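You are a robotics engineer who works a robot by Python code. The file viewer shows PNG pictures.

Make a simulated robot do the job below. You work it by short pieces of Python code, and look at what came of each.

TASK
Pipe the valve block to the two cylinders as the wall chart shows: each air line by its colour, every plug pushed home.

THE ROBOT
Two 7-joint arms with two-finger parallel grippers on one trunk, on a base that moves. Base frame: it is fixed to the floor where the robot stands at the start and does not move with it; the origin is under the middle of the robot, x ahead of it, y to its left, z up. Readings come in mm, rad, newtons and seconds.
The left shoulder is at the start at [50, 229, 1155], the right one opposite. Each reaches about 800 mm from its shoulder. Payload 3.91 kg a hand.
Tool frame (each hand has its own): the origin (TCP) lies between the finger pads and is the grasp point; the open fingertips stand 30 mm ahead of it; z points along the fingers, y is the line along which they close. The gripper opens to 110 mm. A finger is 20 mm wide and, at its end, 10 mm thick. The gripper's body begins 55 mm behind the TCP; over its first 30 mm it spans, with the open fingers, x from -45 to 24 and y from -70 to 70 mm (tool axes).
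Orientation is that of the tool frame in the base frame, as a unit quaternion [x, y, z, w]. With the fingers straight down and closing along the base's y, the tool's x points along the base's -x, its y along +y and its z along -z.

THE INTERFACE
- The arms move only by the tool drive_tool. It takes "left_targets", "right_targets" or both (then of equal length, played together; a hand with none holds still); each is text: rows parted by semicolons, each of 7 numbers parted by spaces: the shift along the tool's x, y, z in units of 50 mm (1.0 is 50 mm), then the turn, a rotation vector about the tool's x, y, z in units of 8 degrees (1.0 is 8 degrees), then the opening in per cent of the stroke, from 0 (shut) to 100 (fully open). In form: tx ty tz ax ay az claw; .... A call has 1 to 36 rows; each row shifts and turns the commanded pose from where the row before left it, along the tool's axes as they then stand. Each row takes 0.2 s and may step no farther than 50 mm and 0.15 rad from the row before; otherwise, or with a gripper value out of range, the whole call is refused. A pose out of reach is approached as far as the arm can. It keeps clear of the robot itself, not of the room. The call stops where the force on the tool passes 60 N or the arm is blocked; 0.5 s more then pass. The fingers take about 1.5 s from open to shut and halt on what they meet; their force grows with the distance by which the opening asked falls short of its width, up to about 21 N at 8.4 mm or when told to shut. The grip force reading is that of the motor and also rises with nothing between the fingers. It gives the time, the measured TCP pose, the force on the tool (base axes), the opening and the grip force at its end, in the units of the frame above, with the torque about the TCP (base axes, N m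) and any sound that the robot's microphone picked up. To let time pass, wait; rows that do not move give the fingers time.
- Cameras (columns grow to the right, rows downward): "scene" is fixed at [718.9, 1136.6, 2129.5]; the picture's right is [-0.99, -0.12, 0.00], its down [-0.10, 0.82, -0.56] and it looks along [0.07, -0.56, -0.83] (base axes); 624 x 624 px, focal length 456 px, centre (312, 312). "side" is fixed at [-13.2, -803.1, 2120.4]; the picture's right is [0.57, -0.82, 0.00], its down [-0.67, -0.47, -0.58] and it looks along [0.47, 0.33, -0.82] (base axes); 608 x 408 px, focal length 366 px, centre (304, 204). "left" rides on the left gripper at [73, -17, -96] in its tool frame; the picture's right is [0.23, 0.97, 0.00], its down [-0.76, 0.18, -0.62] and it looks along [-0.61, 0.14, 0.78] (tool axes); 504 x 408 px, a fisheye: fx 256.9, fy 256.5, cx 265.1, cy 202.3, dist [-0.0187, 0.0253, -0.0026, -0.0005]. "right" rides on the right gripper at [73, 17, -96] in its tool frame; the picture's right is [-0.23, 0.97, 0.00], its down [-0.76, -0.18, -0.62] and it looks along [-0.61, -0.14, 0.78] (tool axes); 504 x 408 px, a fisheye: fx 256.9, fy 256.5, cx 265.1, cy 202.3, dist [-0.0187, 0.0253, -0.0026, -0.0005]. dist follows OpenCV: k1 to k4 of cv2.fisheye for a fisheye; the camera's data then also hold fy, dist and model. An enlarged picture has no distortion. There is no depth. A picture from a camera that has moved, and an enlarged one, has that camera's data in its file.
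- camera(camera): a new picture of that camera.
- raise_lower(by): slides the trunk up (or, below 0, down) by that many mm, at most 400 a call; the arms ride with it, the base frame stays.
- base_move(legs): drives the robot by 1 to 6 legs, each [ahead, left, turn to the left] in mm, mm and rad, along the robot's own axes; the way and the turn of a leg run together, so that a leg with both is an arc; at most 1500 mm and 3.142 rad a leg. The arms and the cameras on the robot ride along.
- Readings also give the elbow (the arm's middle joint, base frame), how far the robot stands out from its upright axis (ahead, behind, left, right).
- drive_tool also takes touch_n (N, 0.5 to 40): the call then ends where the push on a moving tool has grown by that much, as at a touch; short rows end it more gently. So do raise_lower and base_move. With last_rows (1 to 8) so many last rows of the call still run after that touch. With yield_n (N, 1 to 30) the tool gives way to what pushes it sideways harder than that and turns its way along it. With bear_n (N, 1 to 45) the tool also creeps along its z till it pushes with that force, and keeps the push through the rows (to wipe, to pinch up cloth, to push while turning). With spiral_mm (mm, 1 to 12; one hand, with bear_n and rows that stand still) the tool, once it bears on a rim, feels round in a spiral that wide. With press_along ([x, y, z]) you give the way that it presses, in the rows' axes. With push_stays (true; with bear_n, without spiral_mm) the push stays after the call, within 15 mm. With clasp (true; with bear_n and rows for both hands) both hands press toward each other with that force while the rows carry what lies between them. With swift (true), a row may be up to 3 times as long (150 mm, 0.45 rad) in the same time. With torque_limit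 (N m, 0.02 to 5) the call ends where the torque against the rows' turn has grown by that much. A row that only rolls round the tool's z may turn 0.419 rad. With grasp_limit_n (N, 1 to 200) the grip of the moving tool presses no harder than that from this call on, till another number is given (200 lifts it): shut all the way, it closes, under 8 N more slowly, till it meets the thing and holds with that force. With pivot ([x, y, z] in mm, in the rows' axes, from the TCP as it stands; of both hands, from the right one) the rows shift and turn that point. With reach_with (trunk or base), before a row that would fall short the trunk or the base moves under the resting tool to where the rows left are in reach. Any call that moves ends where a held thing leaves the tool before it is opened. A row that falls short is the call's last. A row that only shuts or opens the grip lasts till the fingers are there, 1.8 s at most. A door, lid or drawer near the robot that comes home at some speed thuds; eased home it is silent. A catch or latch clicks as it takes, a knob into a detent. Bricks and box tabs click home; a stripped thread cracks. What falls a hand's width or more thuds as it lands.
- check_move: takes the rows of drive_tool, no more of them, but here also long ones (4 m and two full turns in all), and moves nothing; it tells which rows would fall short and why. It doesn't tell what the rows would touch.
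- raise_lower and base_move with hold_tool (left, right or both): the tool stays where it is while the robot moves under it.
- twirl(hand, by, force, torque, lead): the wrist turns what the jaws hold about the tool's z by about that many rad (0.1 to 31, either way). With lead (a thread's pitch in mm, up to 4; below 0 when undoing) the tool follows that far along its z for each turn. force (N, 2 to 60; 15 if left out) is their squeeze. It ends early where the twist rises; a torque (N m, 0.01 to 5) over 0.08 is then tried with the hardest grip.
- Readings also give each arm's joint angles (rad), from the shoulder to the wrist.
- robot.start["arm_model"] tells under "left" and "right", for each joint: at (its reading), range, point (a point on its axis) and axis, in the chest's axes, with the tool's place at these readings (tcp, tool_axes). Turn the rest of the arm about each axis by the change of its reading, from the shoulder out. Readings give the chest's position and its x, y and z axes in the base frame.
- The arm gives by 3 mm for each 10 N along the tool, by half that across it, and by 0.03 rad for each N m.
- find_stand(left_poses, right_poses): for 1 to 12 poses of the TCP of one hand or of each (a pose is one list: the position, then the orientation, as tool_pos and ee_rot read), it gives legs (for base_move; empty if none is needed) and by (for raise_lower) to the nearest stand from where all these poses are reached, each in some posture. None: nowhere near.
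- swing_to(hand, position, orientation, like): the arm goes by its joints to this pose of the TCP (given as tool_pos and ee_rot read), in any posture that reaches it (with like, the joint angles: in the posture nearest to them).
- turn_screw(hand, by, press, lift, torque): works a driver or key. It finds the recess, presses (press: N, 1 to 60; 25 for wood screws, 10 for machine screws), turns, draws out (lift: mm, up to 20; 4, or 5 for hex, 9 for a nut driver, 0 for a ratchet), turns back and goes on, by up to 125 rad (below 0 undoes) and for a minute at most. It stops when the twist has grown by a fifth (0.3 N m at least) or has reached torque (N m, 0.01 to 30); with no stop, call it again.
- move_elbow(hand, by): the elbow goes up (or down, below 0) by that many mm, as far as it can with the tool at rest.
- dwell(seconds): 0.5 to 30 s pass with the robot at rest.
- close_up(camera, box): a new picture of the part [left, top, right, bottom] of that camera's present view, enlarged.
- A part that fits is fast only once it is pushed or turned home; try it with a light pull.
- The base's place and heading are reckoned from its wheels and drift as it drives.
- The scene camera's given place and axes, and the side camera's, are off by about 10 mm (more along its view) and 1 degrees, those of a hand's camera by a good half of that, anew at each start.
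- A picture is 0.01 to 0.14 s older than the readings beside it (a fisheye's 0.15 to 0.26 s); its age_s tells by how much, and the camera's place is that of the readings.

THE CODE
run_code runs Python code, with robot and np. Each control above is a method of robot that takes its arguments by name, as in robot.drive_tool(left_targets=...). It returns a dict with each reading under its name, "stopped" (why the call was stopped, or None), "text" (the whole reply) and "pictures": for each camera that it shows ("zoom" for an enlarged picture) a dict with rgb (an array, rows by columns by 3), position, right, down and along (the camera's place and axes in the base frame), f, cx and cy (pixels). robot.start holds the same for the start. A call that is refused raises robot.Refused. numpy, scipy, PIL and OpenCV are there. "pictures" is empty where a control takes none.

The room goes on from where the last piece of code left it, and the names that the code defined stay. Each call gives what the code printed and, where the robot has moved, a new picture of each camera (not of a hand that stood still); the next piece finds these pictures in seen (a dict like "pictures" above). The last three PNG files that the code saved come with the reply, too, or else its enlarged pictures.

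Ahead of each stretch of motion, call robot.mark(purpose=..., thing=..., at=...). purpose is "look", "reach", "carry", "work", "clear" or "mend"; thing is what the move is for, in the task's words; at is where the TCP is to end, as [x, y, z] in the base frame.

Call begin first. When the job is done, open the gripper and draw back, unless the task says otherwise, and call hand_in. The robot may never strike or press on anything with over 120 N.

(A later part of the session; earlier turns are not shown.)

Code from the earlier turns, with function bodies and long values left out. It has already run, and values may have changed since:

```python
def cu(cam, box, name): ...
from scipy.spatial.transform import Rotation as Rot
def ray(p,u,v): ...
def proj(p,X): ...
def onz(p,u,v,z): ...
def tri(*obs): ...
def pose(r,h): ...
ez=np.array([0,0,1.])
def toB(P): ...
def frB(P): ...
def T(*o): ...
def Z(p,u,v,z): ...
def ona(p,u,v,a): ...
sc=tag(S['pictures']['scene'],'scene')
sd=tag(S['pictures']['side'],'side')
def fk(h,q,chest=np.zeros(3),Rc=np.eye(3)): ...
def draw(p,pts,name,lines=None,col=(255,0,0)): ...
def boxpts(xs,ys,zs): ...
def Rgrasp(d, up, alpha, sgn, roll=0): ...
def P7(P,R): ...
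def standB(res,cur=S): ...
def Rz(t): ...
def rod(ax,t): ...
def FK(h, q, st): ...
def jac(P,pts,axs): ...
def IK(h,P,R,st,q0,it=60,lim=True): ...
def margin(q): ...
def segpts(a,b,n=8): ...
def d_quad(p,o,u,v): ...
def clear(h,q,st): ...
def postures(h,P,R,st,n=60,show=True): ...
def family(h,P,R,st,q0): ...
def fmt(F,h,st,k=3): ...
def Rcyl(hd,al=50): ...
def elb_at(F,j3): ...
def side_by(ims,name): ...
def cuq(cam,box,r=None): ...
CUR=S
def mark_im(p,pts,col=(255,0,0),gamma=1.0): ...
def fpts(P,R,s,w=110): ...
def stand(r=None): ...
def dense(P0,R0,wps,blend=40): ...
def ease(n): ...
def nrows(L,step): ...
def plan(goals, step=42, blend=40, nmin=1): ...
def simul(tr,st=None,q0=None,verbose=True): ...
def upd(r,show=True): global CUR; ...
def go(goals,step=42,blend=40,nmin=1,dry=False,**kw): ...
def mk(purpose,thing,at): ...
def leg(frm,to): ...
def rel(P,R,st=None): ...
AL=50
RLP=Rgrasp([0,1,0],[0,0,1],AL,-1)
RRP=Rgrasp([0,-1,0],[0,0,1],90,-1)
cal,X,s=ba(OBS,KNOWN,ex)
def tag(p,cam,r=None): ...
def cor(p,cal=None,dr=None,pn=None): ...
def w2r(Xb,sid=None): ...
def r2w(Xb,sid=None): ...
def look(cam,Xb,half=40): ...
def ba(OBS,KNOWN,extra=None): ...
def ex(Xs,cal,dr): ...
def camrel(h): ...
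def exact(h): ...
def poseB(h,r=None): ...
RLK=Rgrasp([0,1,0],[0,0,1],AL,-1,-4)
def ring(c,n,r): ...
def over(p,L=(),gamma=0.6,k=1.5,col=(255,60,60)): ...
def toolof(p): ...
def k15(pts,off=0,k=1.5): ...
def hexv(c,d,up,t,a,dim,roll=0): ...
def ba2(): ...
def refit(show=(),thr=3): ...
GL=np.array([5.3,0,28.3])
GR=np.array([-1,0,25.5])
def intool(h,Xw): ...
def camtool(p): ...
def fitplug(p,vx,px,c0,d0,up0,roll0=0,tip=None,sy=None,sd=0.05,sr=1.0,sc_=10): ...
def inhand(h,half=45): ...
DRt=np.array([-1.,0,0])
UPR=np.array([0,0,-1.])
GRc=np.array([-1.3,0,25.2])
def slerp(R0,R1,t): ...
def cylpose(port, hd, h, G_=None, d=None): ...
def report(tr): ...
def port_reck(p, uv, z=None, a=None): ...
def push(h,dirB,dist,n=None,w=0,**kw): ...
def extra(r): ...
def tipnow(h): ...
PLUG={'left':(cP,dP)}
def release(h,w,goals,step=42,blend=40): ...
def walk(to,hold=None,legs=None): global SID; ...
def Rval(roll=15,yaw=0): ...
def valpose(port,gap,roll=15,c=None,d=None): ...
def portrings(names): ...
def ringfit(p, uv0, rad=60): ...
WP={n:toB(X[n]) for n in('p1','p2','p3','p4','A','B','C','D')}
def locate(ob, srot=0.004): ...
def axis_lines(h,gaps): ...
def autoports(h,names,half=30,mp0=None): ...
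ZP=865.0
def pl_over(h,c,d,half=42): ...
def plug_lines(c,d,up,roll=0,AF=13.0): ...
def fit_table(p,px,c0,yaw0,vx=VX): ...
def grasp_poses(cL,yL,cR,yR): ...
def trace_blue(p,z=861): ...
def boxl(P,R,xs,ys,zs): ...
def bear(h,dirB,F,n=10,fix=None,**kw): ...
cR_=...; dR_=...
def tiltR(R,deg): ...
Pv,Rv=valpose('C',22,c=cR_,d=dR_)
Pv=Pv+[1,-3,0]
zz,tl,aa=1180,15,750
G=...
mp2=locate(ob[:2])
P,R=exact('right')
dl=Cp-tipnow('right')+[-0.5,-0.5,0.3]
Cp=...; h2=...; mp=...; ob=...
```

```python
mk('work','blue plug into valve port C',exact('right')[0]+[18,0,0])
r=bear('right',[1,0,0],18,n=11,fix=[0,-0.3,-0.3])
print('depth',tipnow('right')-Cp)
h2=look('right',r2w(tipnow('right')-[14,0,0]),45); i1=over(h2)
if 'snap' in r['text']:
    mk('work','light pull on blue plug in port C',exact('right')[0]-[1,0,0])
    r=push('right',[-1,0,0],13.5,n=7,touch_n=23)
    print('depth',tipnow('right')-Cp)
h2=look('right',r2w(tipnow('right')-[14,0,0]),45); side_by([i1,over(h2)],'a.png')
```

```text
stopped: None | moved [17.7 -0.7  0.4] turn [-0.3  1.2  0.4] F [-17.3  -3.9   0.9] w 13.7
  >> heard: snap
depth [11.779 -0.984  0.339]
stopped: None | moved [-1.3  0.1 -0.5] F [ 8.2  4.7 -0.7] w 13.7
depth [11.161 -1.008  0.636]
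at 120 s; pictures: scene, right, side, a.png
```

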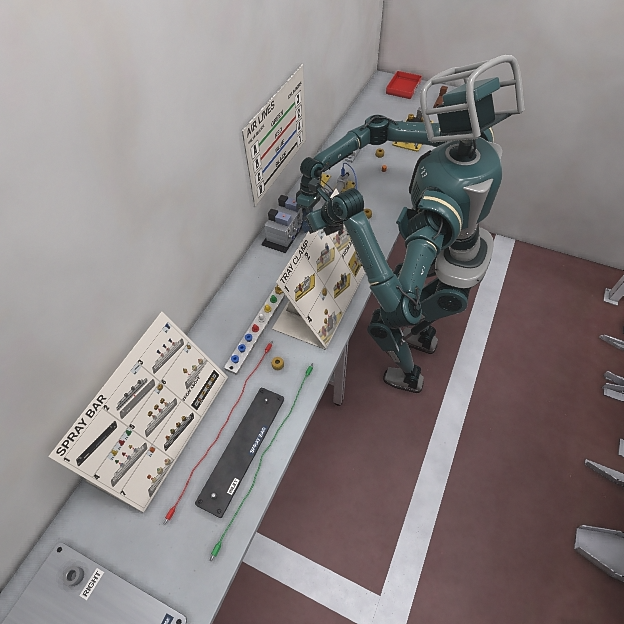

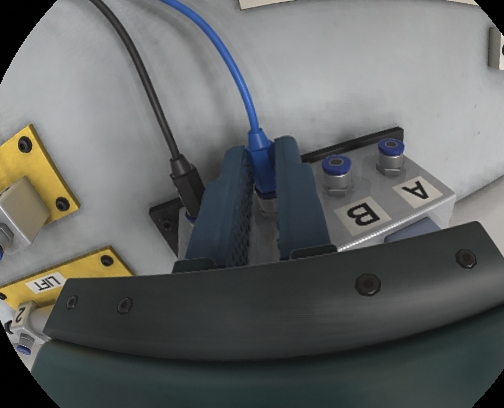

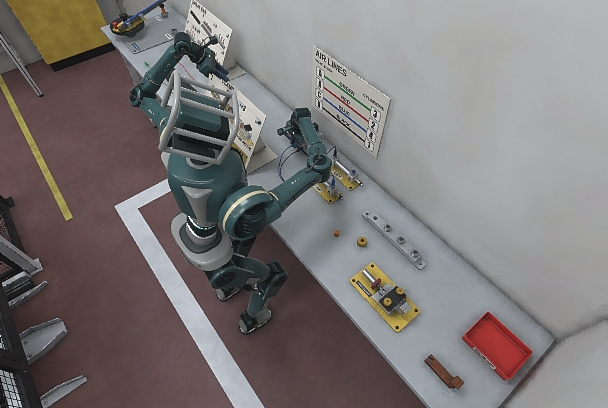

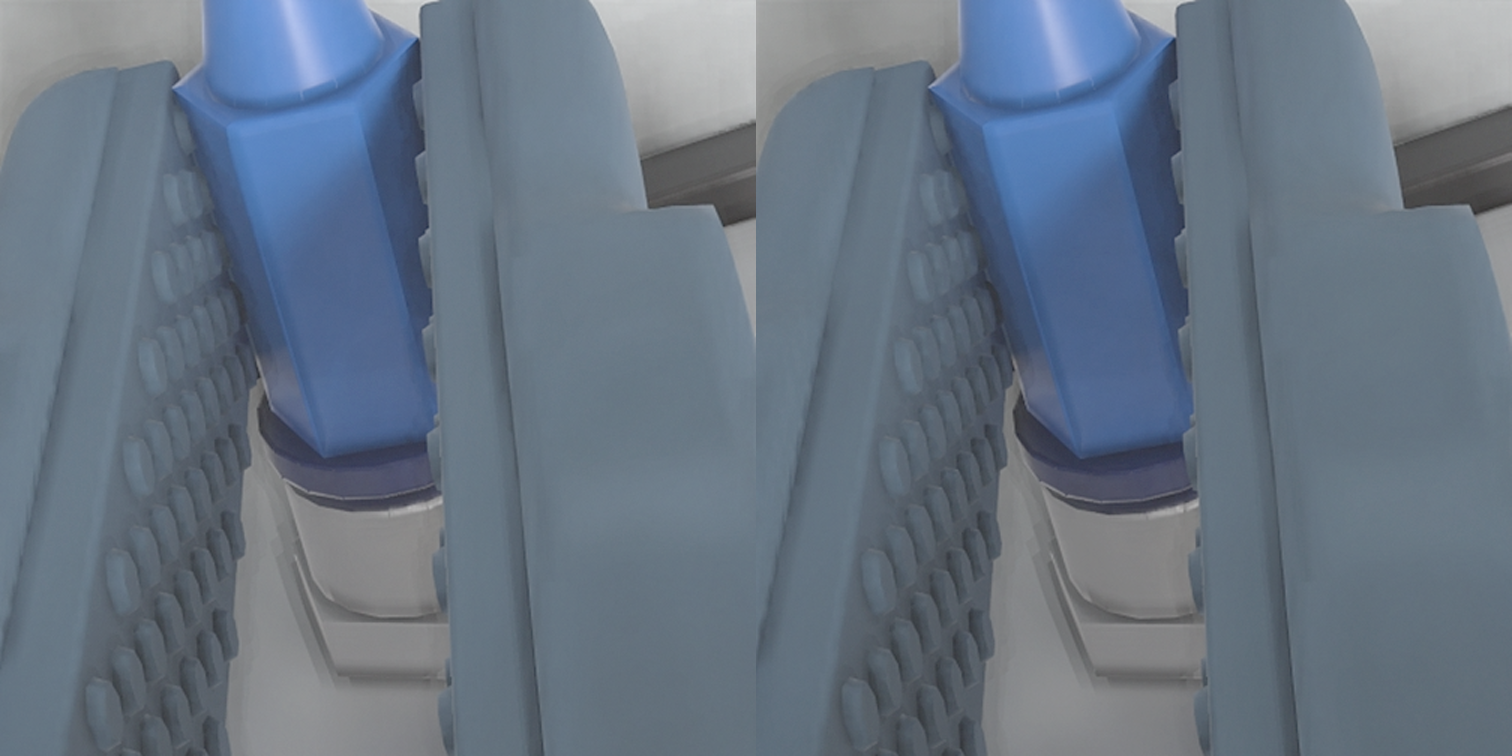

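```python
P,R=exact('right')
READY_R=([345,-350,1060],RRP)
Pr,Rr=rel(*READY_R)
G={'right':([(P-R[:,2]*60,R),([885,70,1100],slerp(R,Rr,0.3)),([830,-130,1110],slerp(R,Rr,0.75)),(Pr,Rr)],21)}
mk('clear','blue plug in valve port C',Pr)
r=release('right',21,G,step=40)
s2=cuq('side',[265,110,375,210]); side_by([over(s2)],'a.png')
for st in[(330,1080,0,1156),(330,1130,0,1156),(300,1080,0,1156),(350,1110,8,1156)]:
    for al in(90,85):
        RR_=Rgrasp([0,-1,0],ez,al,-1); F=family('right',np.array([823,709,865.])-RR_@GR,RR_,st,[1.5,1.0,-1.7,1.5,-1.6,1.4,-1.0]); print(st,al,'R',fmt(F,'right',st,2),elb_at(F,-1.7).round(2))
    F=family('left',np.array([822,1250,905.])-RLP@GL,RLP,st,[1.75,0.21,-2.08,1.44,-1.6,1.78,-0.41]); print('   L',fmt(F,'left',st,2),elb_at(F,-2.1).round(2) if F else '')
for pn,stb in(('B',110),('A',150)):
  for al in(90,85):
    for roll in(15,22):
        R=Rgrasp([1,0,0],ez,al,-1,roll); st=(440,stb,0,1156)
        F=family('right',WP[pn]-[26+15,0,0]-R@GR,R,st,[1.5,0,-1.6,1.2,-1.5,1.27,-1.9]); print(pn,al,roll,fmt(F,'right',st,2),elb_at(F,-1.6).round(2))
```

```text
right 18 rows ok True min clr(placard,wall,table) [ 49. 109. 126.] margin 0.19 q [ 1.88  1.4  -1.56  2.12 -1.36  1.81 -0.83] elbow [ 552. -463. 1174.]
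stopped: None t 125.1 stand [ 435.2   67.1   -0.2 1150. ]
  left [ 766.6  467.8 1203.6] F [-0.2 -0.3  0.4] w 29.7 g 0.0 q [ 2.15  1.7  -1.3   2.09 -1.25  1.66 -0.07] elbow [ 465.  606. 1140.]
  right [ 778.6 -282.7 1061.5] F [0.3 0.3 0.4] w 22.3 g 0.1 q [ 1.87  1.4  -1.53  2.11 -1.35  1.84 -0.83] elbow [ 551. -461. 1171.]
(330, 1080, 0, 1156) 90 R -2.4:15/86 -2.1:12/86 -1.8:11/86 -1.5:9/87 -1.2:8/87 [ 1.49  1.04 -1.7   1.51 -1.6   1.37 -1.1 ]
(330, 1080, 0, 1156) 85 R -2.4:31/85 -2.2:26/85 -1.9:23/85 -1.6:21/85 -1.3:20/85 [ 1.51  1.02 -1.73  1.54 -1.67  1.41 -1.03]
   L -2.4:67/78 -2.2:67/78 -2.0:67/78 [ 1.74  0.19 -2.08  1.41 -1.6   1.77 -0.42]
(330, 1130, 0, 1156) 90 R -2.4:22/86 -2.1:20/86 -1.8:18/86 -1.5:18/87 -1.2:18/87 [ 1.49  1.1  -1.7   1.42 -1.58  1.37 -1.24]
(330, 1130, 0, 1156) 85 R -2.5:38/85 -2.2:35/85 -1.9:34/85 -1.6:32/85 -1.3:31/85 [ 1.51  1.08 -1.72  1.46 -1.66  1.39 -1.17]
   L -2.4:67/78 -2.2:67/78 -1.9:67/78 [ 1.71  0.06 -2.05  1.29 -1.57  1.81 -0.4 ]
(300, 1080, 0, 1156) 90 R -2.4:19/86 -2.1:16/86 -1.8:14/86 -1.5:13/87 -1.2:12/87 [ 1.49  0.95 -1.69  1.36 -1.58  1.38 -1.16]
(300, 1080, 0, 1156) 85 R -2.4:35/85 -2.2:31/85 -1.9:28/85 -1.6:25/85 -1.3:24/85 [ 1.51  0.93 -1.72  1.39 -1.65  1.41 -1.09]
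   L -2.4:67/78 -2.2:67/78 -2.0:67/78 [ 1.71  0.15 -2.09  1.26 -1.62  1.76 -0.52]
(350, 1110, 8, 1156) 90 R -2.5:14/86 -2.2:13/86 -1.9:12/87 -1.6:12/87 -1.3:12/87 [ 1.49  1.38 -1.72  1.68 -1.61  1.35 -1.13]
(350, 1110, 8, 1156) 85 R -2.3:27/85 -2.0:25/85 -1.7:24/85 -1.4:23/85 -1.1:23/85 [ 1.51  1.36 -1.74  1.71 -1.69  1.39 -1.05]
   L -2.5:67/78 -2.3:67/78 -2.0:67/78 [ 1.77 -0.1  -2.14  1.27 -1.48  1.71 -0.45]
B 90 15 -2.5:35/112 -2.3:35/112 -2.2:35/112 -2.0:35/112 -1.7:35/112 [ 1.51 -0.   -1.63  1.29 -1.54  1.25 -1.86]
B 90 22 -2.5:37/103 -2.4:37/103 -2.2:37/103 -2.0:37/103 -1.8:37/103 [ 1.46  0.08 -1.6   1.37 -1.56  1.15 -1.87]
B 85 15 -2.5:28/110 -2.3:28/110 -2.2:28/110 -2.0:29/110 -1.8:29/110 [ 1.44  0.02 -1.55  1.38 -1.73  1.29 -1.76]
B 85 22 -2.5:31/101 -2.4:31/101 -2.2:31/101 -2.1:31/101 -1.9:31/101 [ 1.49  0.09 -1.64  1.45 -1.65  1.09 -1.76]
A 90 15 -2.5:35/112 -2.3:35/112 -2.2:35/112 -2.0:35/112 -1.7:35/112 [ 1.51 -0.   -1.63  1.29 -1.54  1.25 -1.86]
A 90 22 -2.5:36/103 -2.4:36/103 -2.2:36/103 -2.0:36/103 -1.8:36/103 [ 1.46  0.08 -1.6   1.37 -1.56  1.15 -1.87]
A 85 15 -2.5:21/110 -2.3:22/110 -2.2:21/110 -2.0:21/110 -1.8:21/110 [ 1.44  0.02 -1.55  1.38 -1.73  1.29 -1.76]
A 85 22 -2.5:27/101 -2.4:26/101 -2.2:25/101 -2.1:26/101 -1.9:26/101 [ 1.49  0.09 -1.64  1.45 -1.65  1.09 -1.76]
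at 125 s; pictures: scene, right, side, a.png
```

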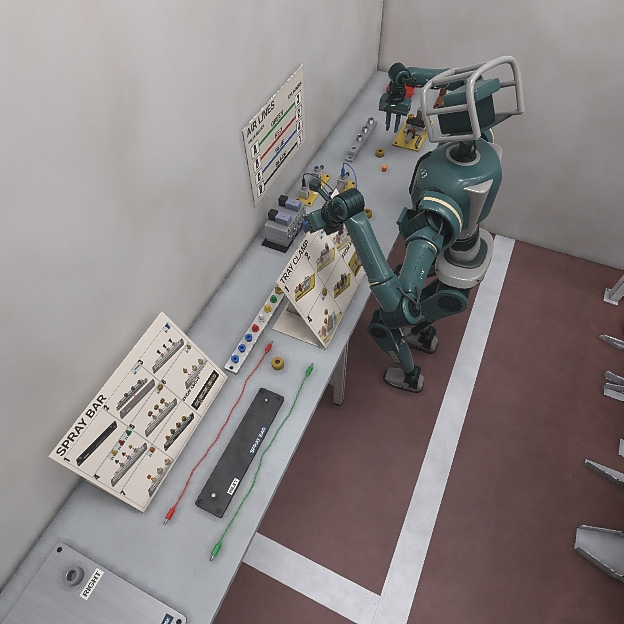

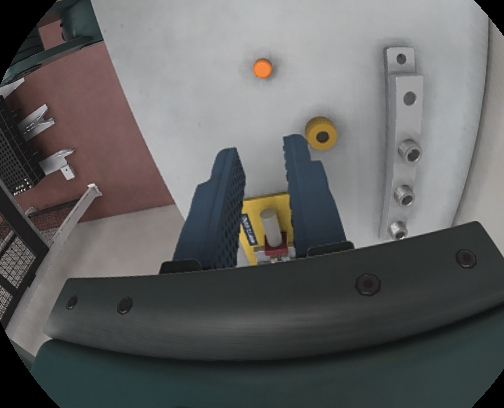

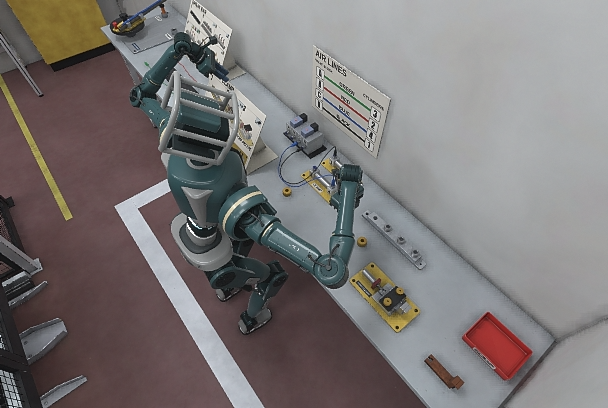

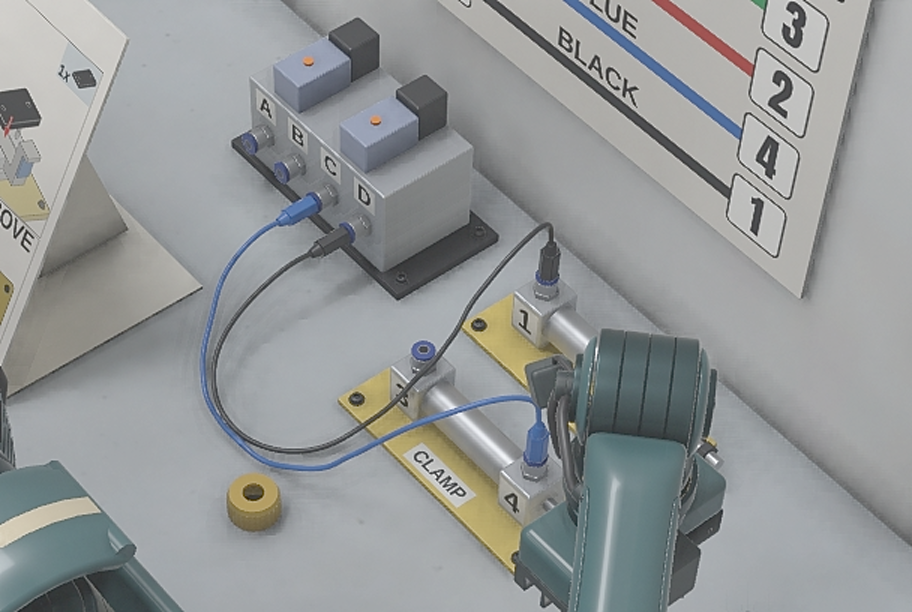

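```python
for uv in((575,527),(585,461),(605,375),(602,337)): print([Z(sc,*uv,z).round() for z in(0,100,200)])
print('left bench leg',Z(sd,156,126,0), 'yellow line',Z(sd,68,218,0))
st1=(230,330,0,1156); st2=(190,1090,0,1156)
for s_ in [np.array(stand())+(np.array(st1)-stand())*t for t in(0,.5,1)]+[np.array(st1)+(np.array(st2)-np.array(st1))*t for t in(.3,.5,.7,.85,1)]:
    print(s_.round(),clear('left',np.array(CUR['left_joint angles']),s_),clear('right',np.array(CUR['right_joint angles']),s_))
```

```text
[array([-445.,  541.,    0.]), array([-407.,  576.,  100.]), array([-369.,  612.,  200.])]
[array([-452.,  237.,    0.]), array([-413.,  287.,  100.]), array([-374.,  337.,  200.])]
[array([-494., -255.,    0.]), array([-453., -182.,  100.]), array([-412., -109.,  200.])]
[array([-459., -486.,    0.]), array([-420., -402.,  100.]), array([-381., -317.,  200.])]
left bench leg [ 675.792 1808.657    0.   ] yellow line [-199.592 1331.889    0.   ]
[ 435.   67.   -0. 1150.] [130. 300. 230.] [403. 260. 237.]
[ 333.  199.   -0. 1153.] [198. 403. 233.] [292. 362. 240.]
[ 230.  330.    0. 1156.] [311. 506. 236.] [239. 464. 243.]
[ 218.  558.    0. 1156.] [432. 518. 236.] [168. 476. 243.]
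[ 210.  710.    0. 1156.] [503. 526. 236.] [174. 484. 243.]
[ 202.  862.    0. 1156.] [511. 534. 236.] [181. 492. 243.]
[ 196.  976.    0. 1156.] [535. 540. 236.] [187. 498. 243.]
[ 190 1090    0 1156] [578. 546. 236.] [209. 504. 243.]
at 125 s; pictures: none, as the robot has not moved
```

```python
mk('reach','green air line',rel(*READY_R,st2)[0])
r=walk(st2,legs=[leg(stand(),st1),leg(st1,st2)])
n1=look('left',toB(X['green2'])+[20,-20,0],42); n2=look('right',toB(X['green1'])+[0,20,0],42); n3=look('left',toB(X['pin2'])+[30,60,0],60)
side_by([mark_im(c,list(X.values())) for c in(n1,n2,n3)],'a.png')
w1=cuq('scene',[280,150,400,270]); side_by([over(w1,gamma=.8)],'b.png')
```

```text
stopped: None t 134.5 stand [ 192.7 1086.7   -0.2 1149.7]
  left [ 524.5 1488.1 1204.1] F [-1.2  0.7 -1.1] w 29.7 g 0.1 q [ 2.15  1.7  -1.3   2.09 -1.25  1.66 -0.07] elbow [ 225. 1624. 1140.]
  right [ 537.1  737.2 1062.2] F [-0.6 -0.5 -0.4] w 22.3 g 0.1 q [ 1.87  1.39 -1.53  2.11 -1.35  1.84 -0.83] elbow [ 314.  560. 1169.]
[401.0, 295.0, 598.0, 593.0]
at 135 s; pictures: scene, right, left, side, a.png, b.png
```

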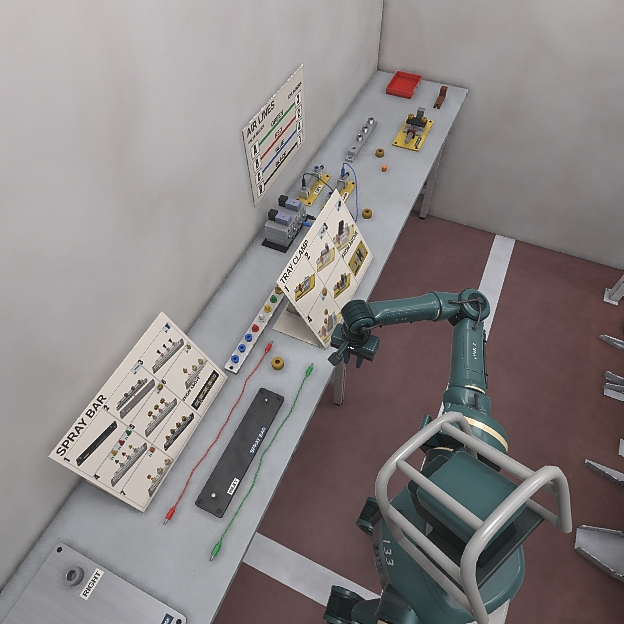

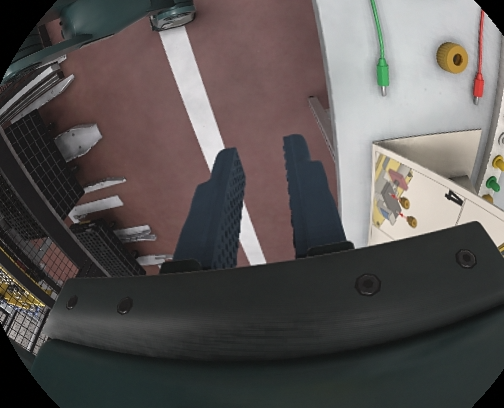

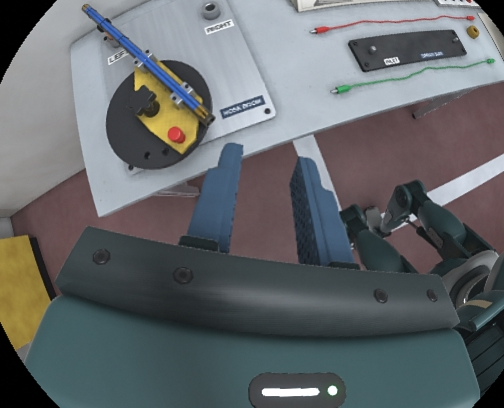

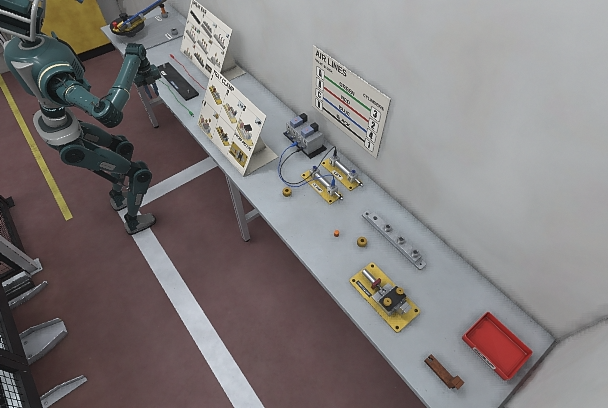

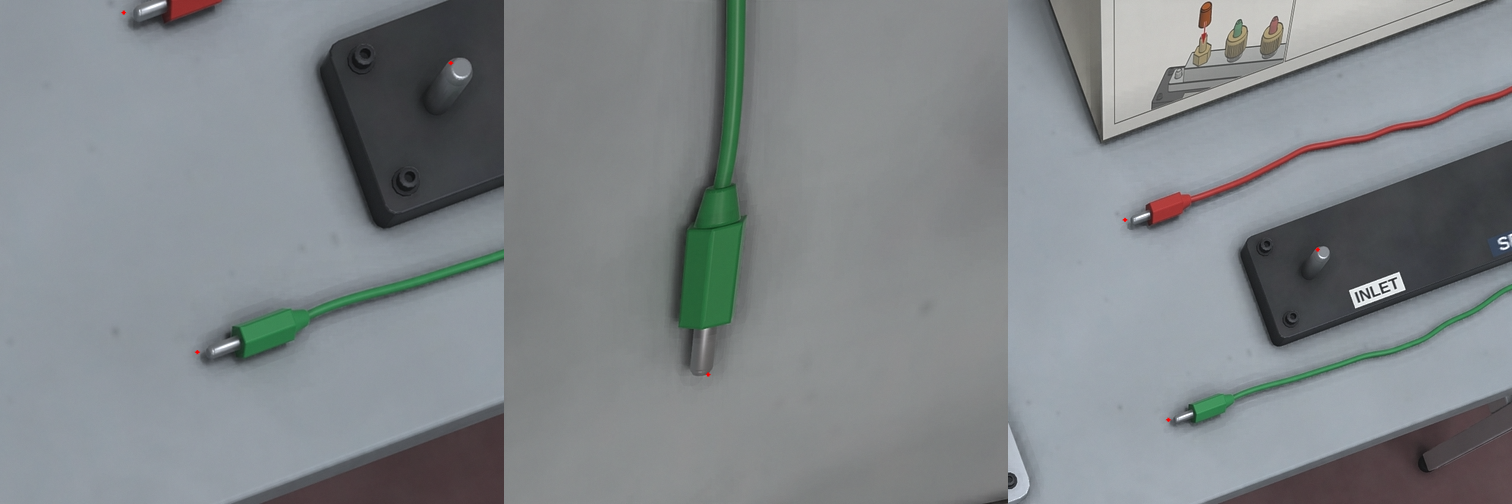

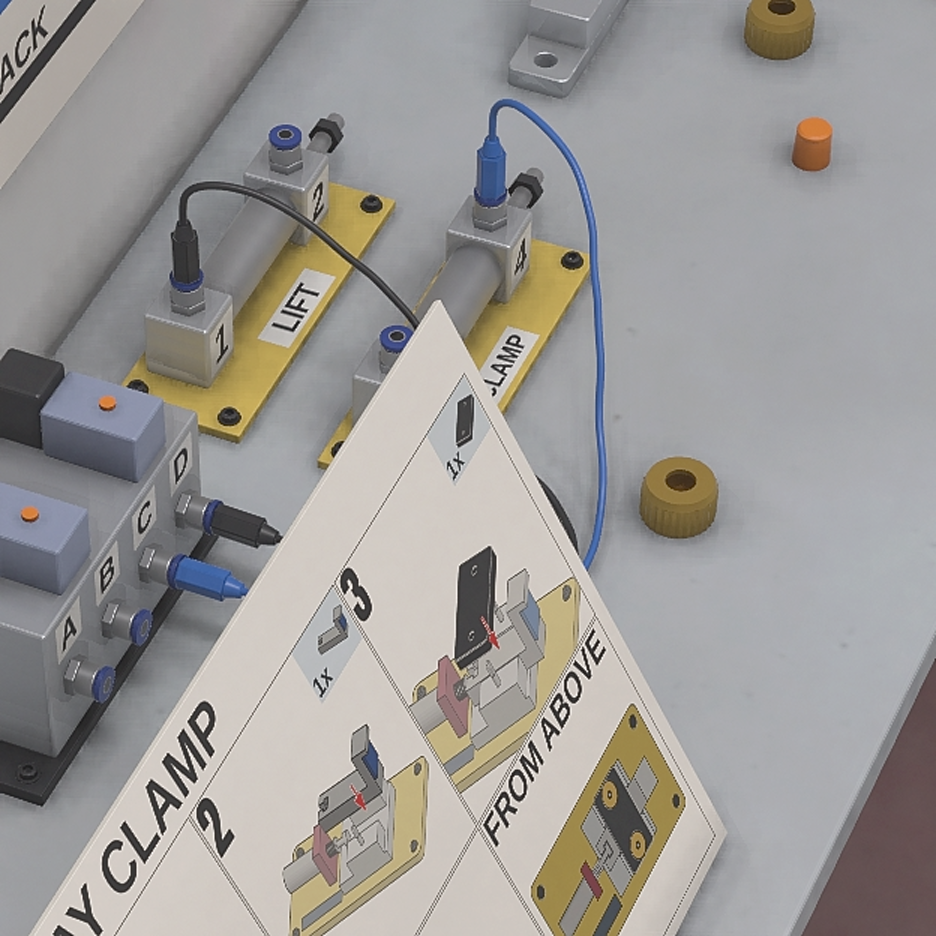

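```python
tL=port_reck(n1,(205,356),z=ZP); tR=port_reck(n2,(702-504,372),z=ZP); print(tL,tR)
cL=tL+[0,-25,0]; cR=tR+[0,26,0]
PLb=cL-RLK@GL+[0,-6,45]; PRb=cR-RRP@GR+[0,0,45]
P,R=exact('left')
G={'left':([(PLb+[-15,25,75],slerp(R,RLK,.85)),(PLb,RLK)],27),'right':([(PRb+[-20,5,55],RRP),(PRb,RRP)],27)}
rows,tr=plan(G,step=40); ck=robot.check_move(**rows)['text']; print(ck)
if 'every row' in ck:
    mk('reach','green air line plugs',PLb)
    r=go(G,step=40)
    e1,i1=pl_over('left',cL,[0,1,0]); e2,i2=pl_over('right',cR,[0,-1,0])
    side_by([i1,i2],'a.png')
```

```text
[ 673.544 1291.631  865.   ] [674.001 703.269 865.   ]
every row is in reach
left 15 rows ok True min clr(placard,wall,table) [205. 370.  85.] margin 0.1 q [ 1.66  0.3  -1.91  1.54 -1.77  1.91 -0.33] elbow [ 545. 1387. 1169.]
right 15 rows ok True min clr(placard,wall,table) [ 54. 365. 131.] margin 0.19 q [ 1.6   1.07 -1.68  1.61 -1.56  1.48 -1.03] elbow [ 407.  594. 1152.]
stopped: None t 138.0 stand [ 194.4 1086.9   -0.2 1150.1]
  left [ 673.2 1244.   934.6] F [-0.2 -0.2  0.5] w 29.7 g 0.0 q [ 1.75  0.25 -2.04  1.54 -1.66  1.8  -0.31] elbow [ 547. 1375. 1196.]
  right [673.4 729.6 936.1] F [-0.1 -0.9 -0.4] w 29.8 g 0.1 q [ 1.59  1.07 -1.67  1.62 -1.57  1.49 -1.03] elbow [ 409.  593. 1151.]
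  err left [ 1.4 -2.5 -0.5] [-0.   -0.04 -0.25]
  err right [-0.6 -0.7  0.6] [-0.2   0.02 -0.21]
at 138 s; pictures: scene, right, left, side, a.png
```

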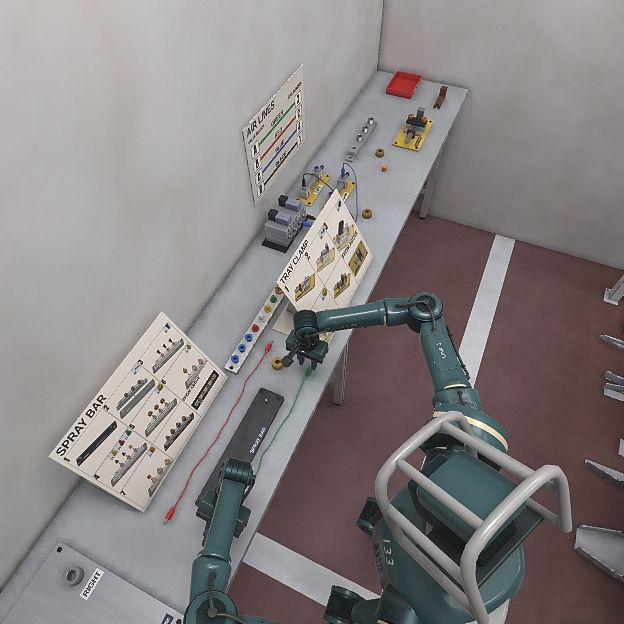

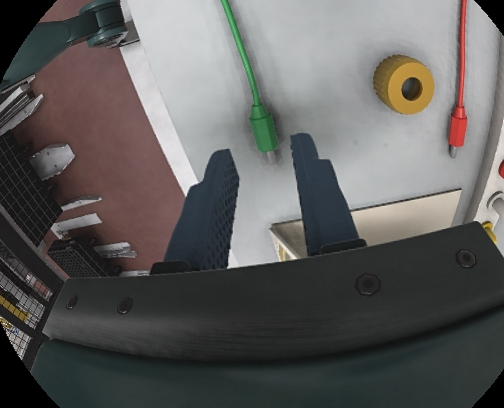

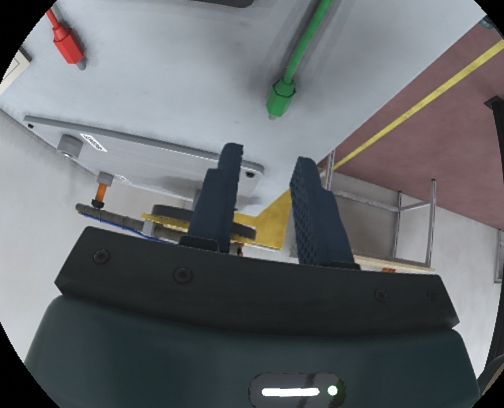

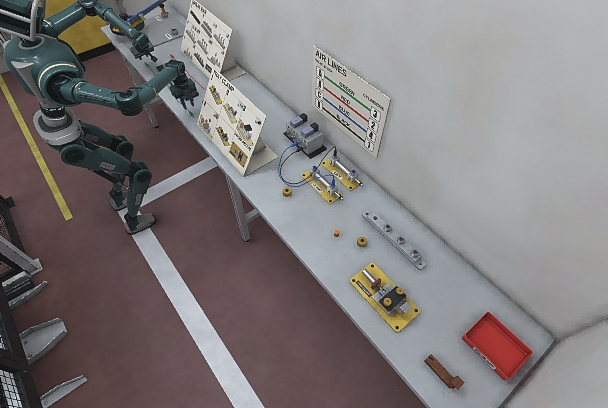

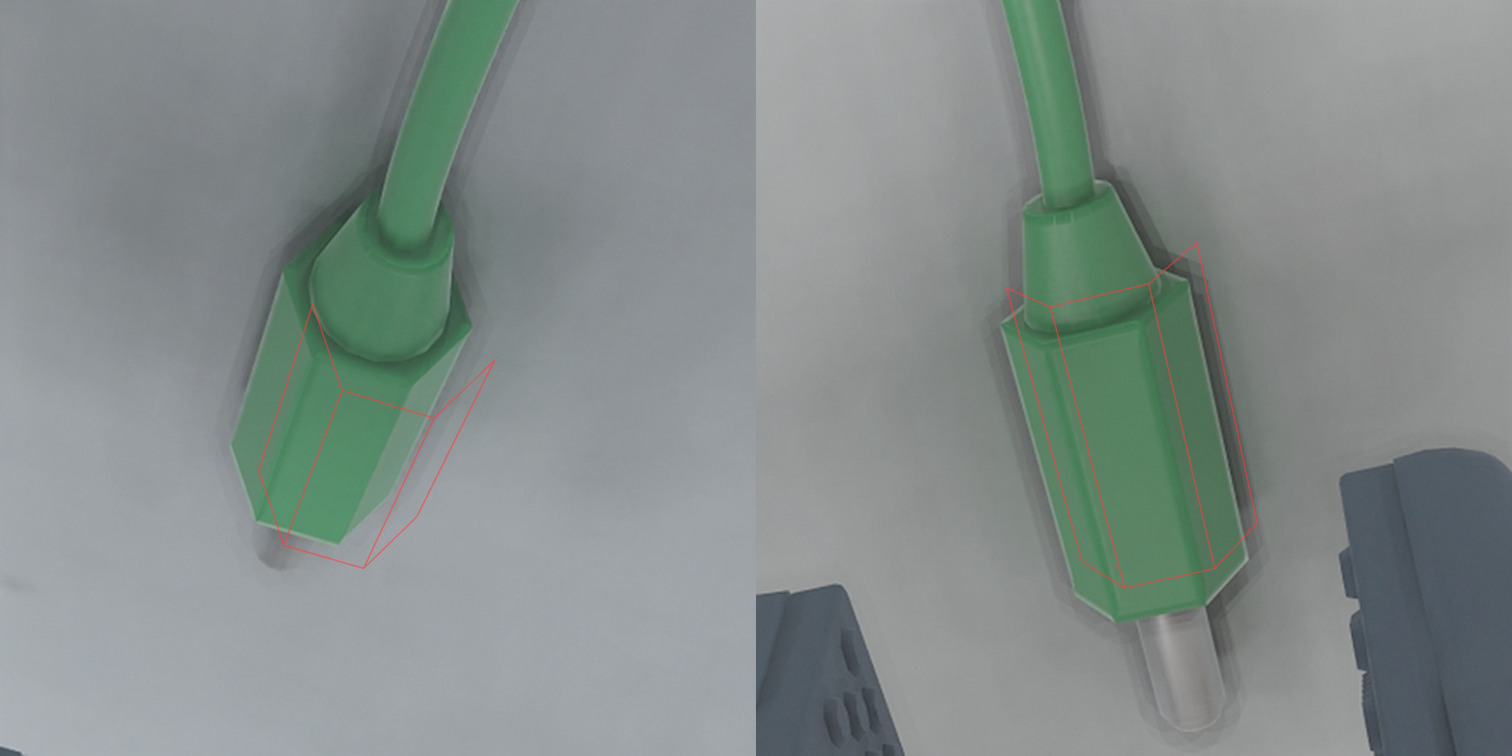

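```python
cL,yL=fit_table(e1,k15([(471,326),(411,386),(314,357),(285,270),(392,494),(339,544),(257,520),(231,445)]),cL,np.pi/2)
cR,yR=fit_table(e2,k15([(1189,280),(1144,324),(1048,347),(1001,325),(1248,557),(1203,604),(1114,622),(1074,588)],756),cR,-np.pi/2)
def grasp_poses(cL,yL,cR,yR,alR=90):
    RL_=Rgrasp([np.cos(yL),np.sin(yL),0],ez,AL,-1,-4); RR_=Rgrasp([np.cos(yR),np.sin(yR),0],ez,alR,-1)
    return (cL-RL_@np.array([5.3,0,28.0]),RL_),(cR-RR_@np.array([-1,0,24.8 if alR==90 else 25.6]),RR_)
gL,gR=grasp_poses(cL,yL,cR,yR); print(gL[0],gR[0])
mk('reach','green air line plugs',gL[0])
r=go({'left':([gL],23),'right':([gR],23)},step=8,touch_n=3.5)
g1=inhand('left');g2=inhand('right'); side_by([over(g1),over(g2)],'a.png')
```

```text
plug [ 676.5 1263.2  865.5] yaw 89.6 rms 0.51
plug [672.8 726.4 864.9] yaw -90.8 rms 0.78
[ 674.644 1249.223  890.311] [672.77  727.432 889.656]
left 8 rows ok True min clr(placard,wall,table) [183. 367.  40.] margin 0.21 q [ 1.67  0.24 -2.09  1.5  -1.71  1.73 -0.3 ] elbow [ 550. 1370. 1171.]
right 8 rows ok True min clr(placard,wall,table) [ 43. 366.  86.] margin 0.53 q [ 1.51  1.07 -1.71  1.6  -1.61  1.38 -1.02] elbow [ 409.  595. 1137.]
stopped: None t 140.4 stand [ 194.4 1087.    -0.2 1150.1]
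  left [ 674.5 1250.5  890.8] F [-1.6  0.  -0.2] w 25.9 g 0.0 q [ 1.67  0.24 -2.08  1.5  -1.71  1.74 -0.3 ] elbow [ 550. 1371. 1173.]
  right [673.1 725.6 890.5] F [-0.5 -0.4 -0.5] w 25.6 g 0.1 q [ 1.5   1.06 -1.7   1.59 -1.6   1.39 -1.03] elbow [ 409.  594. 1135.]
  err left [-0.2  1.2  0.5] [-0.11  0.04  0.09]
  err right [ 0.3 -1.8  0.9] [0.25 0.16 0.04]
at 140 s; pictures: scene, right, left, side, a.png
```

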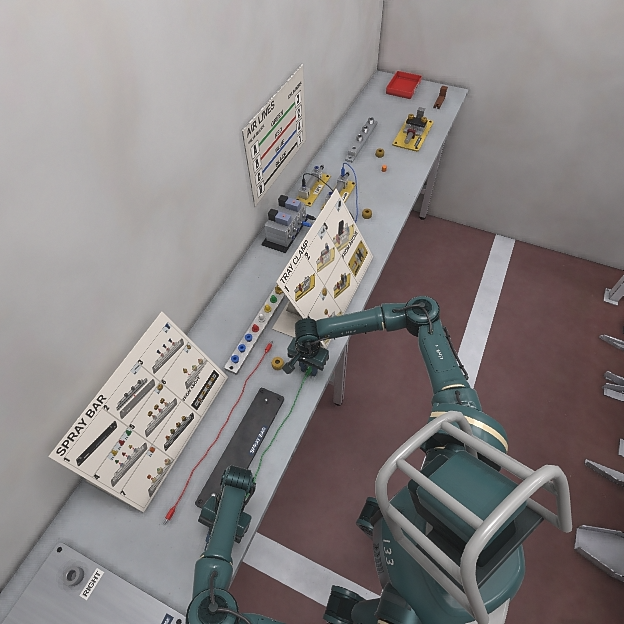

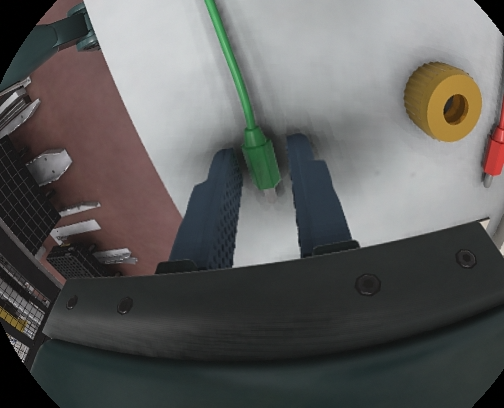

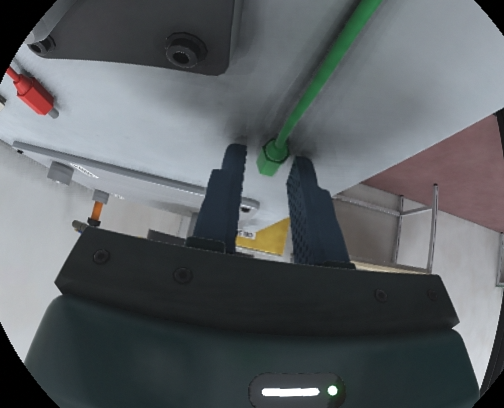

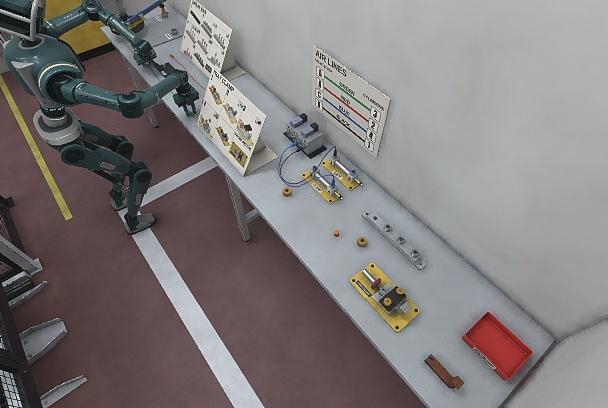

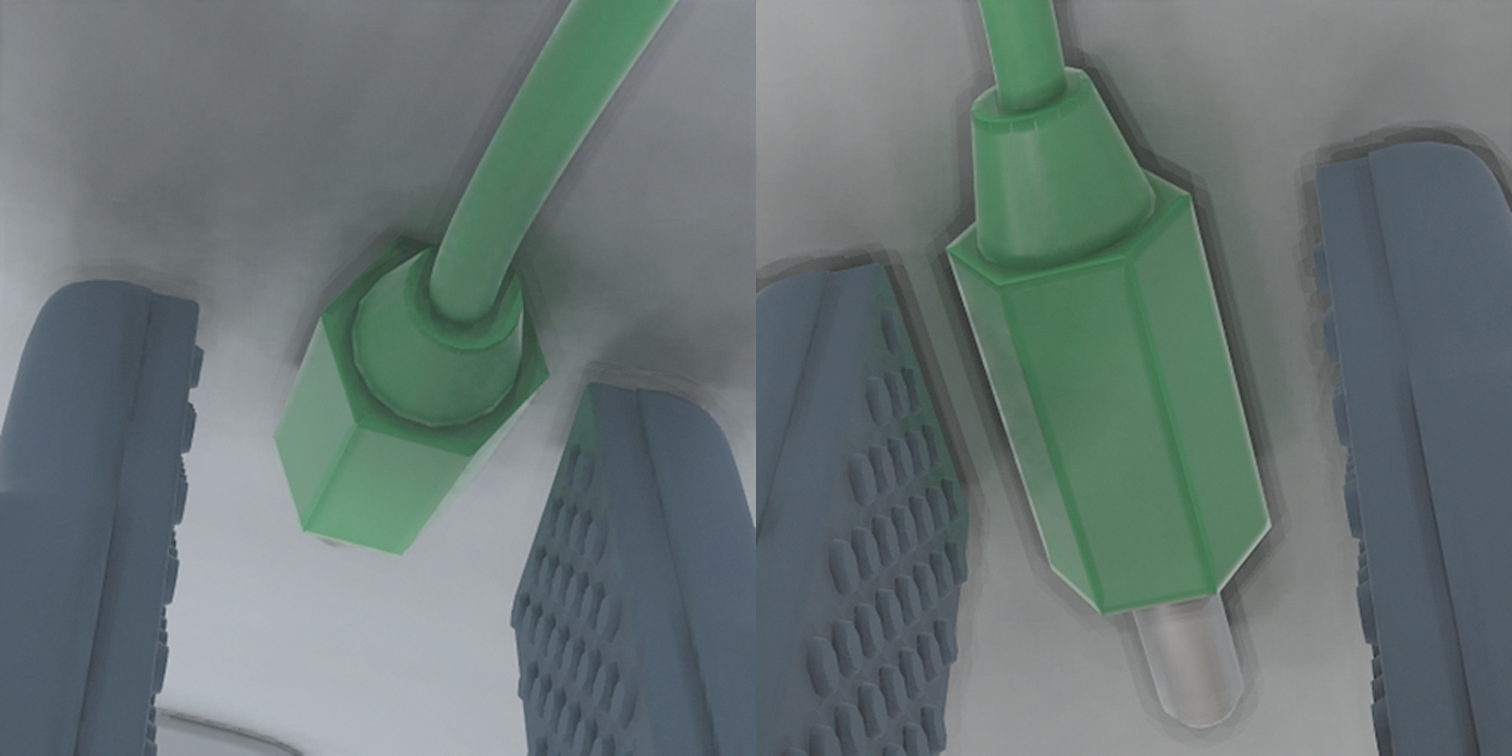

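```python
r=upd(robot.drive_tool(left_targets='0 0 0 0 0 0 0',right_targets='0 0 0 0 0 0 0'))
assert 12<CUR['left_width']<15 and 12<CUR['right_width']<15
def lift_rows(carryL,carryR,da=0,step=26):
    # gentle first 70 mm with slack, then on to the carrying pose, in one call
    PL0,RL0=exact('left'); PR0,RR0=exact('right')
    G1={'left':[(PL0+[0,-10,12],RL0),(PL0+[da,-28,70],RL0)],'right':[(PR0+[0,10,12],RR0),(PR0+[da,28,70],RR0)]}
    st0={'left':(PL0,RL0),'right':(PR0,RR0)}; G2={'left':carryL,'right':carryR}; tr={}; out={}
    D2={h:dense(*G1[h][-1],G2[h]) for h in G1}; n=max(nrows(D2[h][1],step) for h in D2)
    for h in G1:
        at,L=dense(*st0[h],G1[h],8); w=np.array([.4,.8,1,1,1,1,1.1]); tr[h]=[at(min(L,t*L)) for t in np.cumsum(w)/w.sum()]
        at,L=D2[h]; tr[h]+=[at(min(L,t*L)) for t in ease(n)]
        P,R=st0[h]; rows=[]
        for p,r_ in tr[h]:
            rows.append(' '.join('%.4f'%v for v in(*(R.T@(p-P)/50),*(np.degrees(Rot.from_matrix(R.T@r_).as_rotvec())/8)))+' 0'); P,R=p,r_
        out[h+'_targets']='; '.join(rows)
    return out,tr
RcL=slerp(RLK,Rcyl(-12),0.75)
CL=rel([425,240,1110],RcL); CR=rel([440,-175,1090],Rval(0,-65))
PL0,RL0=exact('left'); PR0,RR0=exact('right')
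rows,tr=lift_rows([(np.array([660,1240,1040.]),slerp(RL0,CL[1],0.25)),CL],[(np.array([660,800,1030.]),RR0),CR])
q=simul(tr); report(tr); ck=robot.check_move(**rows)['text']; print(ck)
print([ (clear('left',q['left'],(197,b,0,1155))[0],clear('right',q['right'],(197,b,0,1155))[0]) for b in range(900,-301,-200)])
if 'every row' in ck:
    mk('carry','green air line to cylinder port 3',CL[0])
    r=upd(robot.drive_tool(**rows)); extra(r)
    h1=inhand('left');h2=inhand('right'); side_by([over(h1),over(h2)],'a.png')
```

```text
stopped: None t 140.9 stand [ 194.4 1086.9   -0.2 1150.1]
  left [ 674.5 1250.5  890.8] F [ 0.7 -0.1 -0.1] w 13.6 g 21.1 q [ 1.67  0.24 -2.08  1.5  -1.71  1.74 -0.3 ] elbow [ 550. 1371. 1173.]
  right [673.  725.6 890.4] F [-0.6 -0.3 -0.1] w 13.9 g 21.0 q [ 1.5   1.06 -1.7   1.59 -1.6   1.39 -1.03] elbow [ 409.  594. 1135.]
left 27 rows ok True min clr(placard,wall,table) [184. 367.  44.] margin 0.16 q [ 2.05  1.17 -1.64  2.25 -1.65  1.41  0.53] elbow [ 370. 1593. 1213.]
right 27 rows ok True min clr(placard,wall,table) [ 45. 365.  90.] margin 0.23 q [ 1.83  0.74 -1.5   1.78 -1.32  1.77 -0.93] elbow [ 476.  662. 1215.]
plug distance [534, 523, 514, 506, 499, 492, 484, 482, 479, 475, 471, 467, 464, 461, 457, 454, 450, 446, 441, 437, 433, 428, 424, 420, 416, 413, 412]
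every row is in reach
[(np.float64(386.0), np.float64(138.0)), (np.float64(329.0), np.float64(114.0)), (np.float64(205.0), np.float64(114.0)), (np.float64(181.0), np.float64(140.0)), (np.float64(181.0), np.float64(269.0)), (np.float64(187.0), np.float64(437.0)), (np.float64(298.0), np.float64(623.0))]
stopped: None t 146.8 stand [ 193.7 1087.2   -0.2 1148.7]
  left [ 620.5 1324.7 1109.4] F [ 0.9 -0.  -0.9] w 13.6 g 21.1 q [ 2.12  1.16 -1.72  2.24 -1.64  1.39  0.54] elbow [ 363. 1595. 1220.]
  right [ 633.4  912.8 1088.3] F [-0.1 -0.2 -0.9] w 13.6 g 21.0 q [ 1.84  0.73 -1.5   1.78 -1.32  1.78 -0.93] elbow [ 477.  666. 1217.]
at 147 s; pictures: scene, right, left, side, a.png
```

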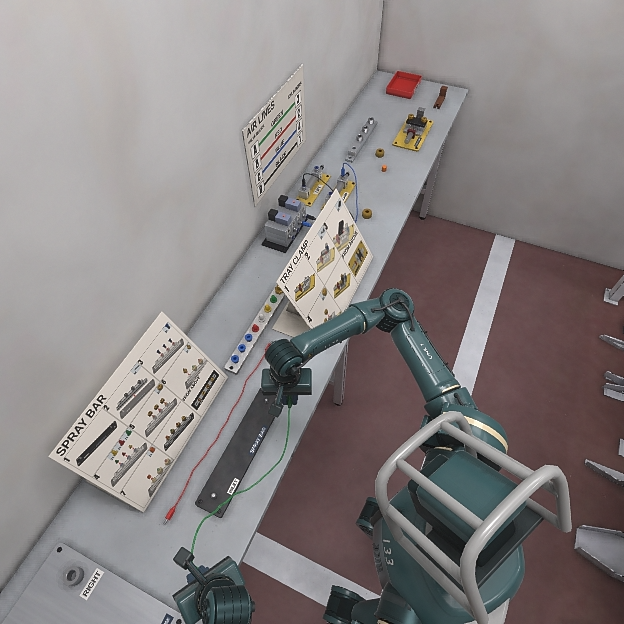

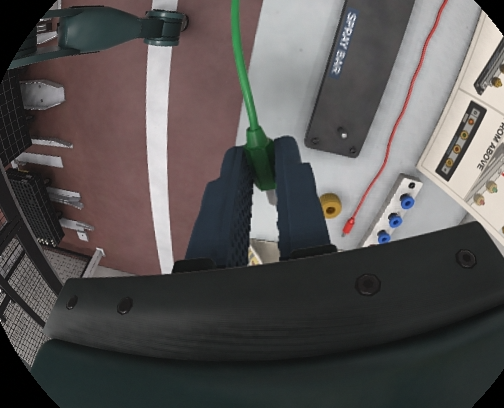

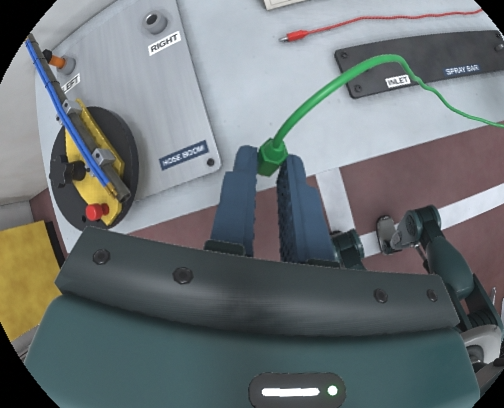

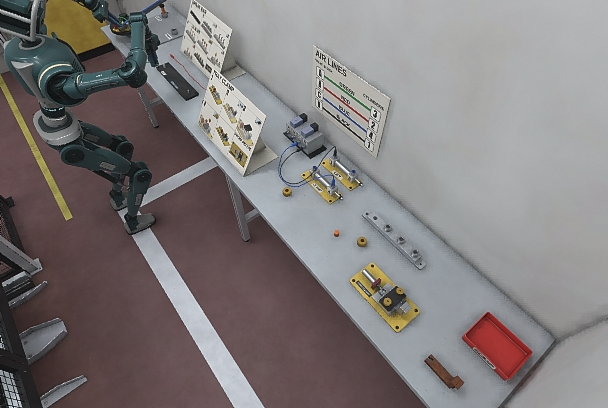

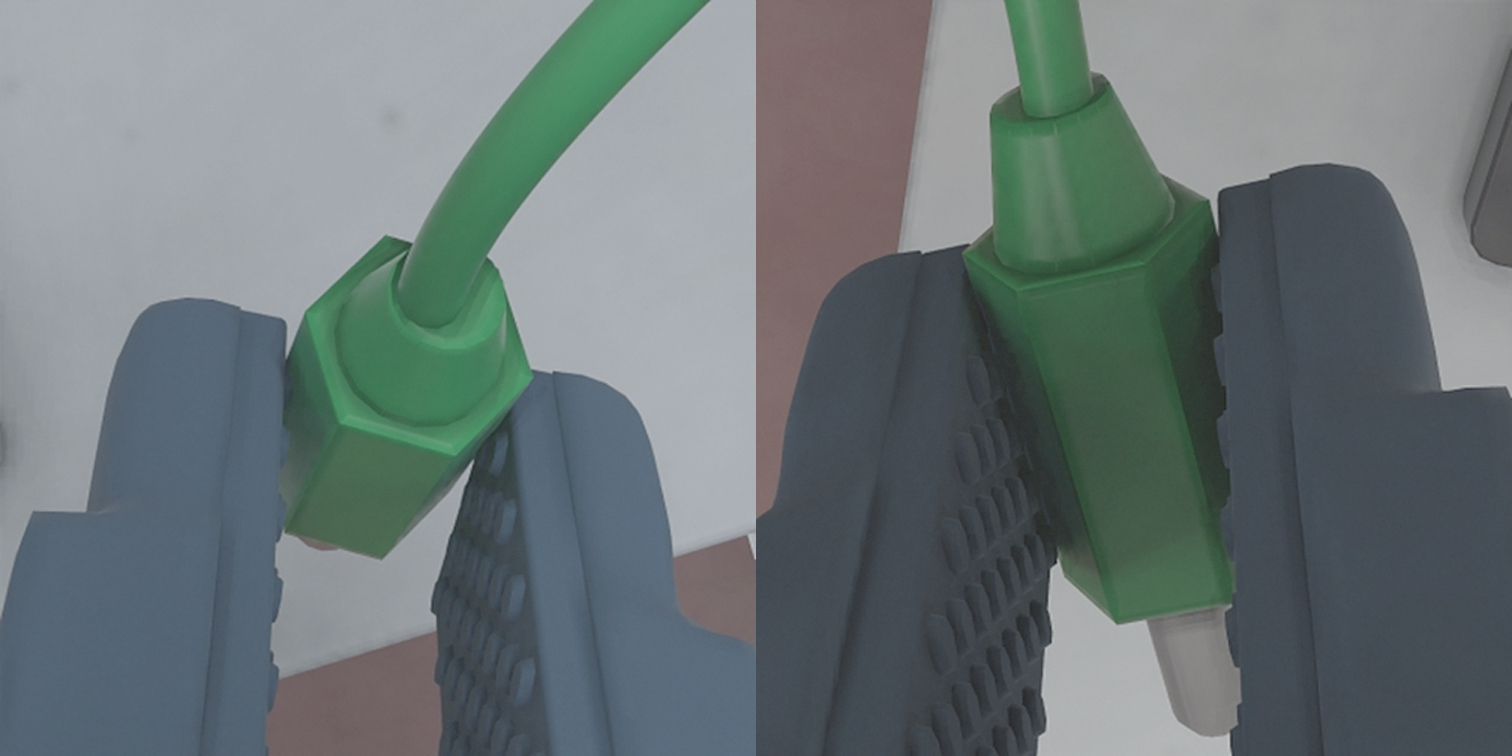

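```python
st=(205,-300,0,1156)
mk('carry','green air line to cylinder port 3',rel([425,240,1110],RcL,st)[0])
r=walk(st)
ob=autoports('left',['p2','p3','A','B'],half=22)
h1=inhand('left');h2=inhand('right'); side_by([over(h1),over(h2)],'a.png')
```

```text
stopped: None t 158.9 stand [ 199.9 -294.4   -0.4 1149.1]
  left [ 627.7  -60.7 1109.1] F [ 0.1  0.3 -0.2] w 13.6 g 21.7 q [ 2.12  1.16 -1.72  2.24 -1.64  1.39  0.54] elbow [ 376.  210. 1221.]
  right [ 639.9 -471.  1089. ] F [0.4 0.1 0.6] w 13.6 g 21.2 q [ 1.84  0.73 -1.5   1.78 -1.32  1.77 -0.93] elbow [ 483. -720. 1218.]
[502.0, 295.0, 568.0, 483.0]
p2 not seen
at 159 s; pictures: scene, right, left, side, c.png, a.png
```

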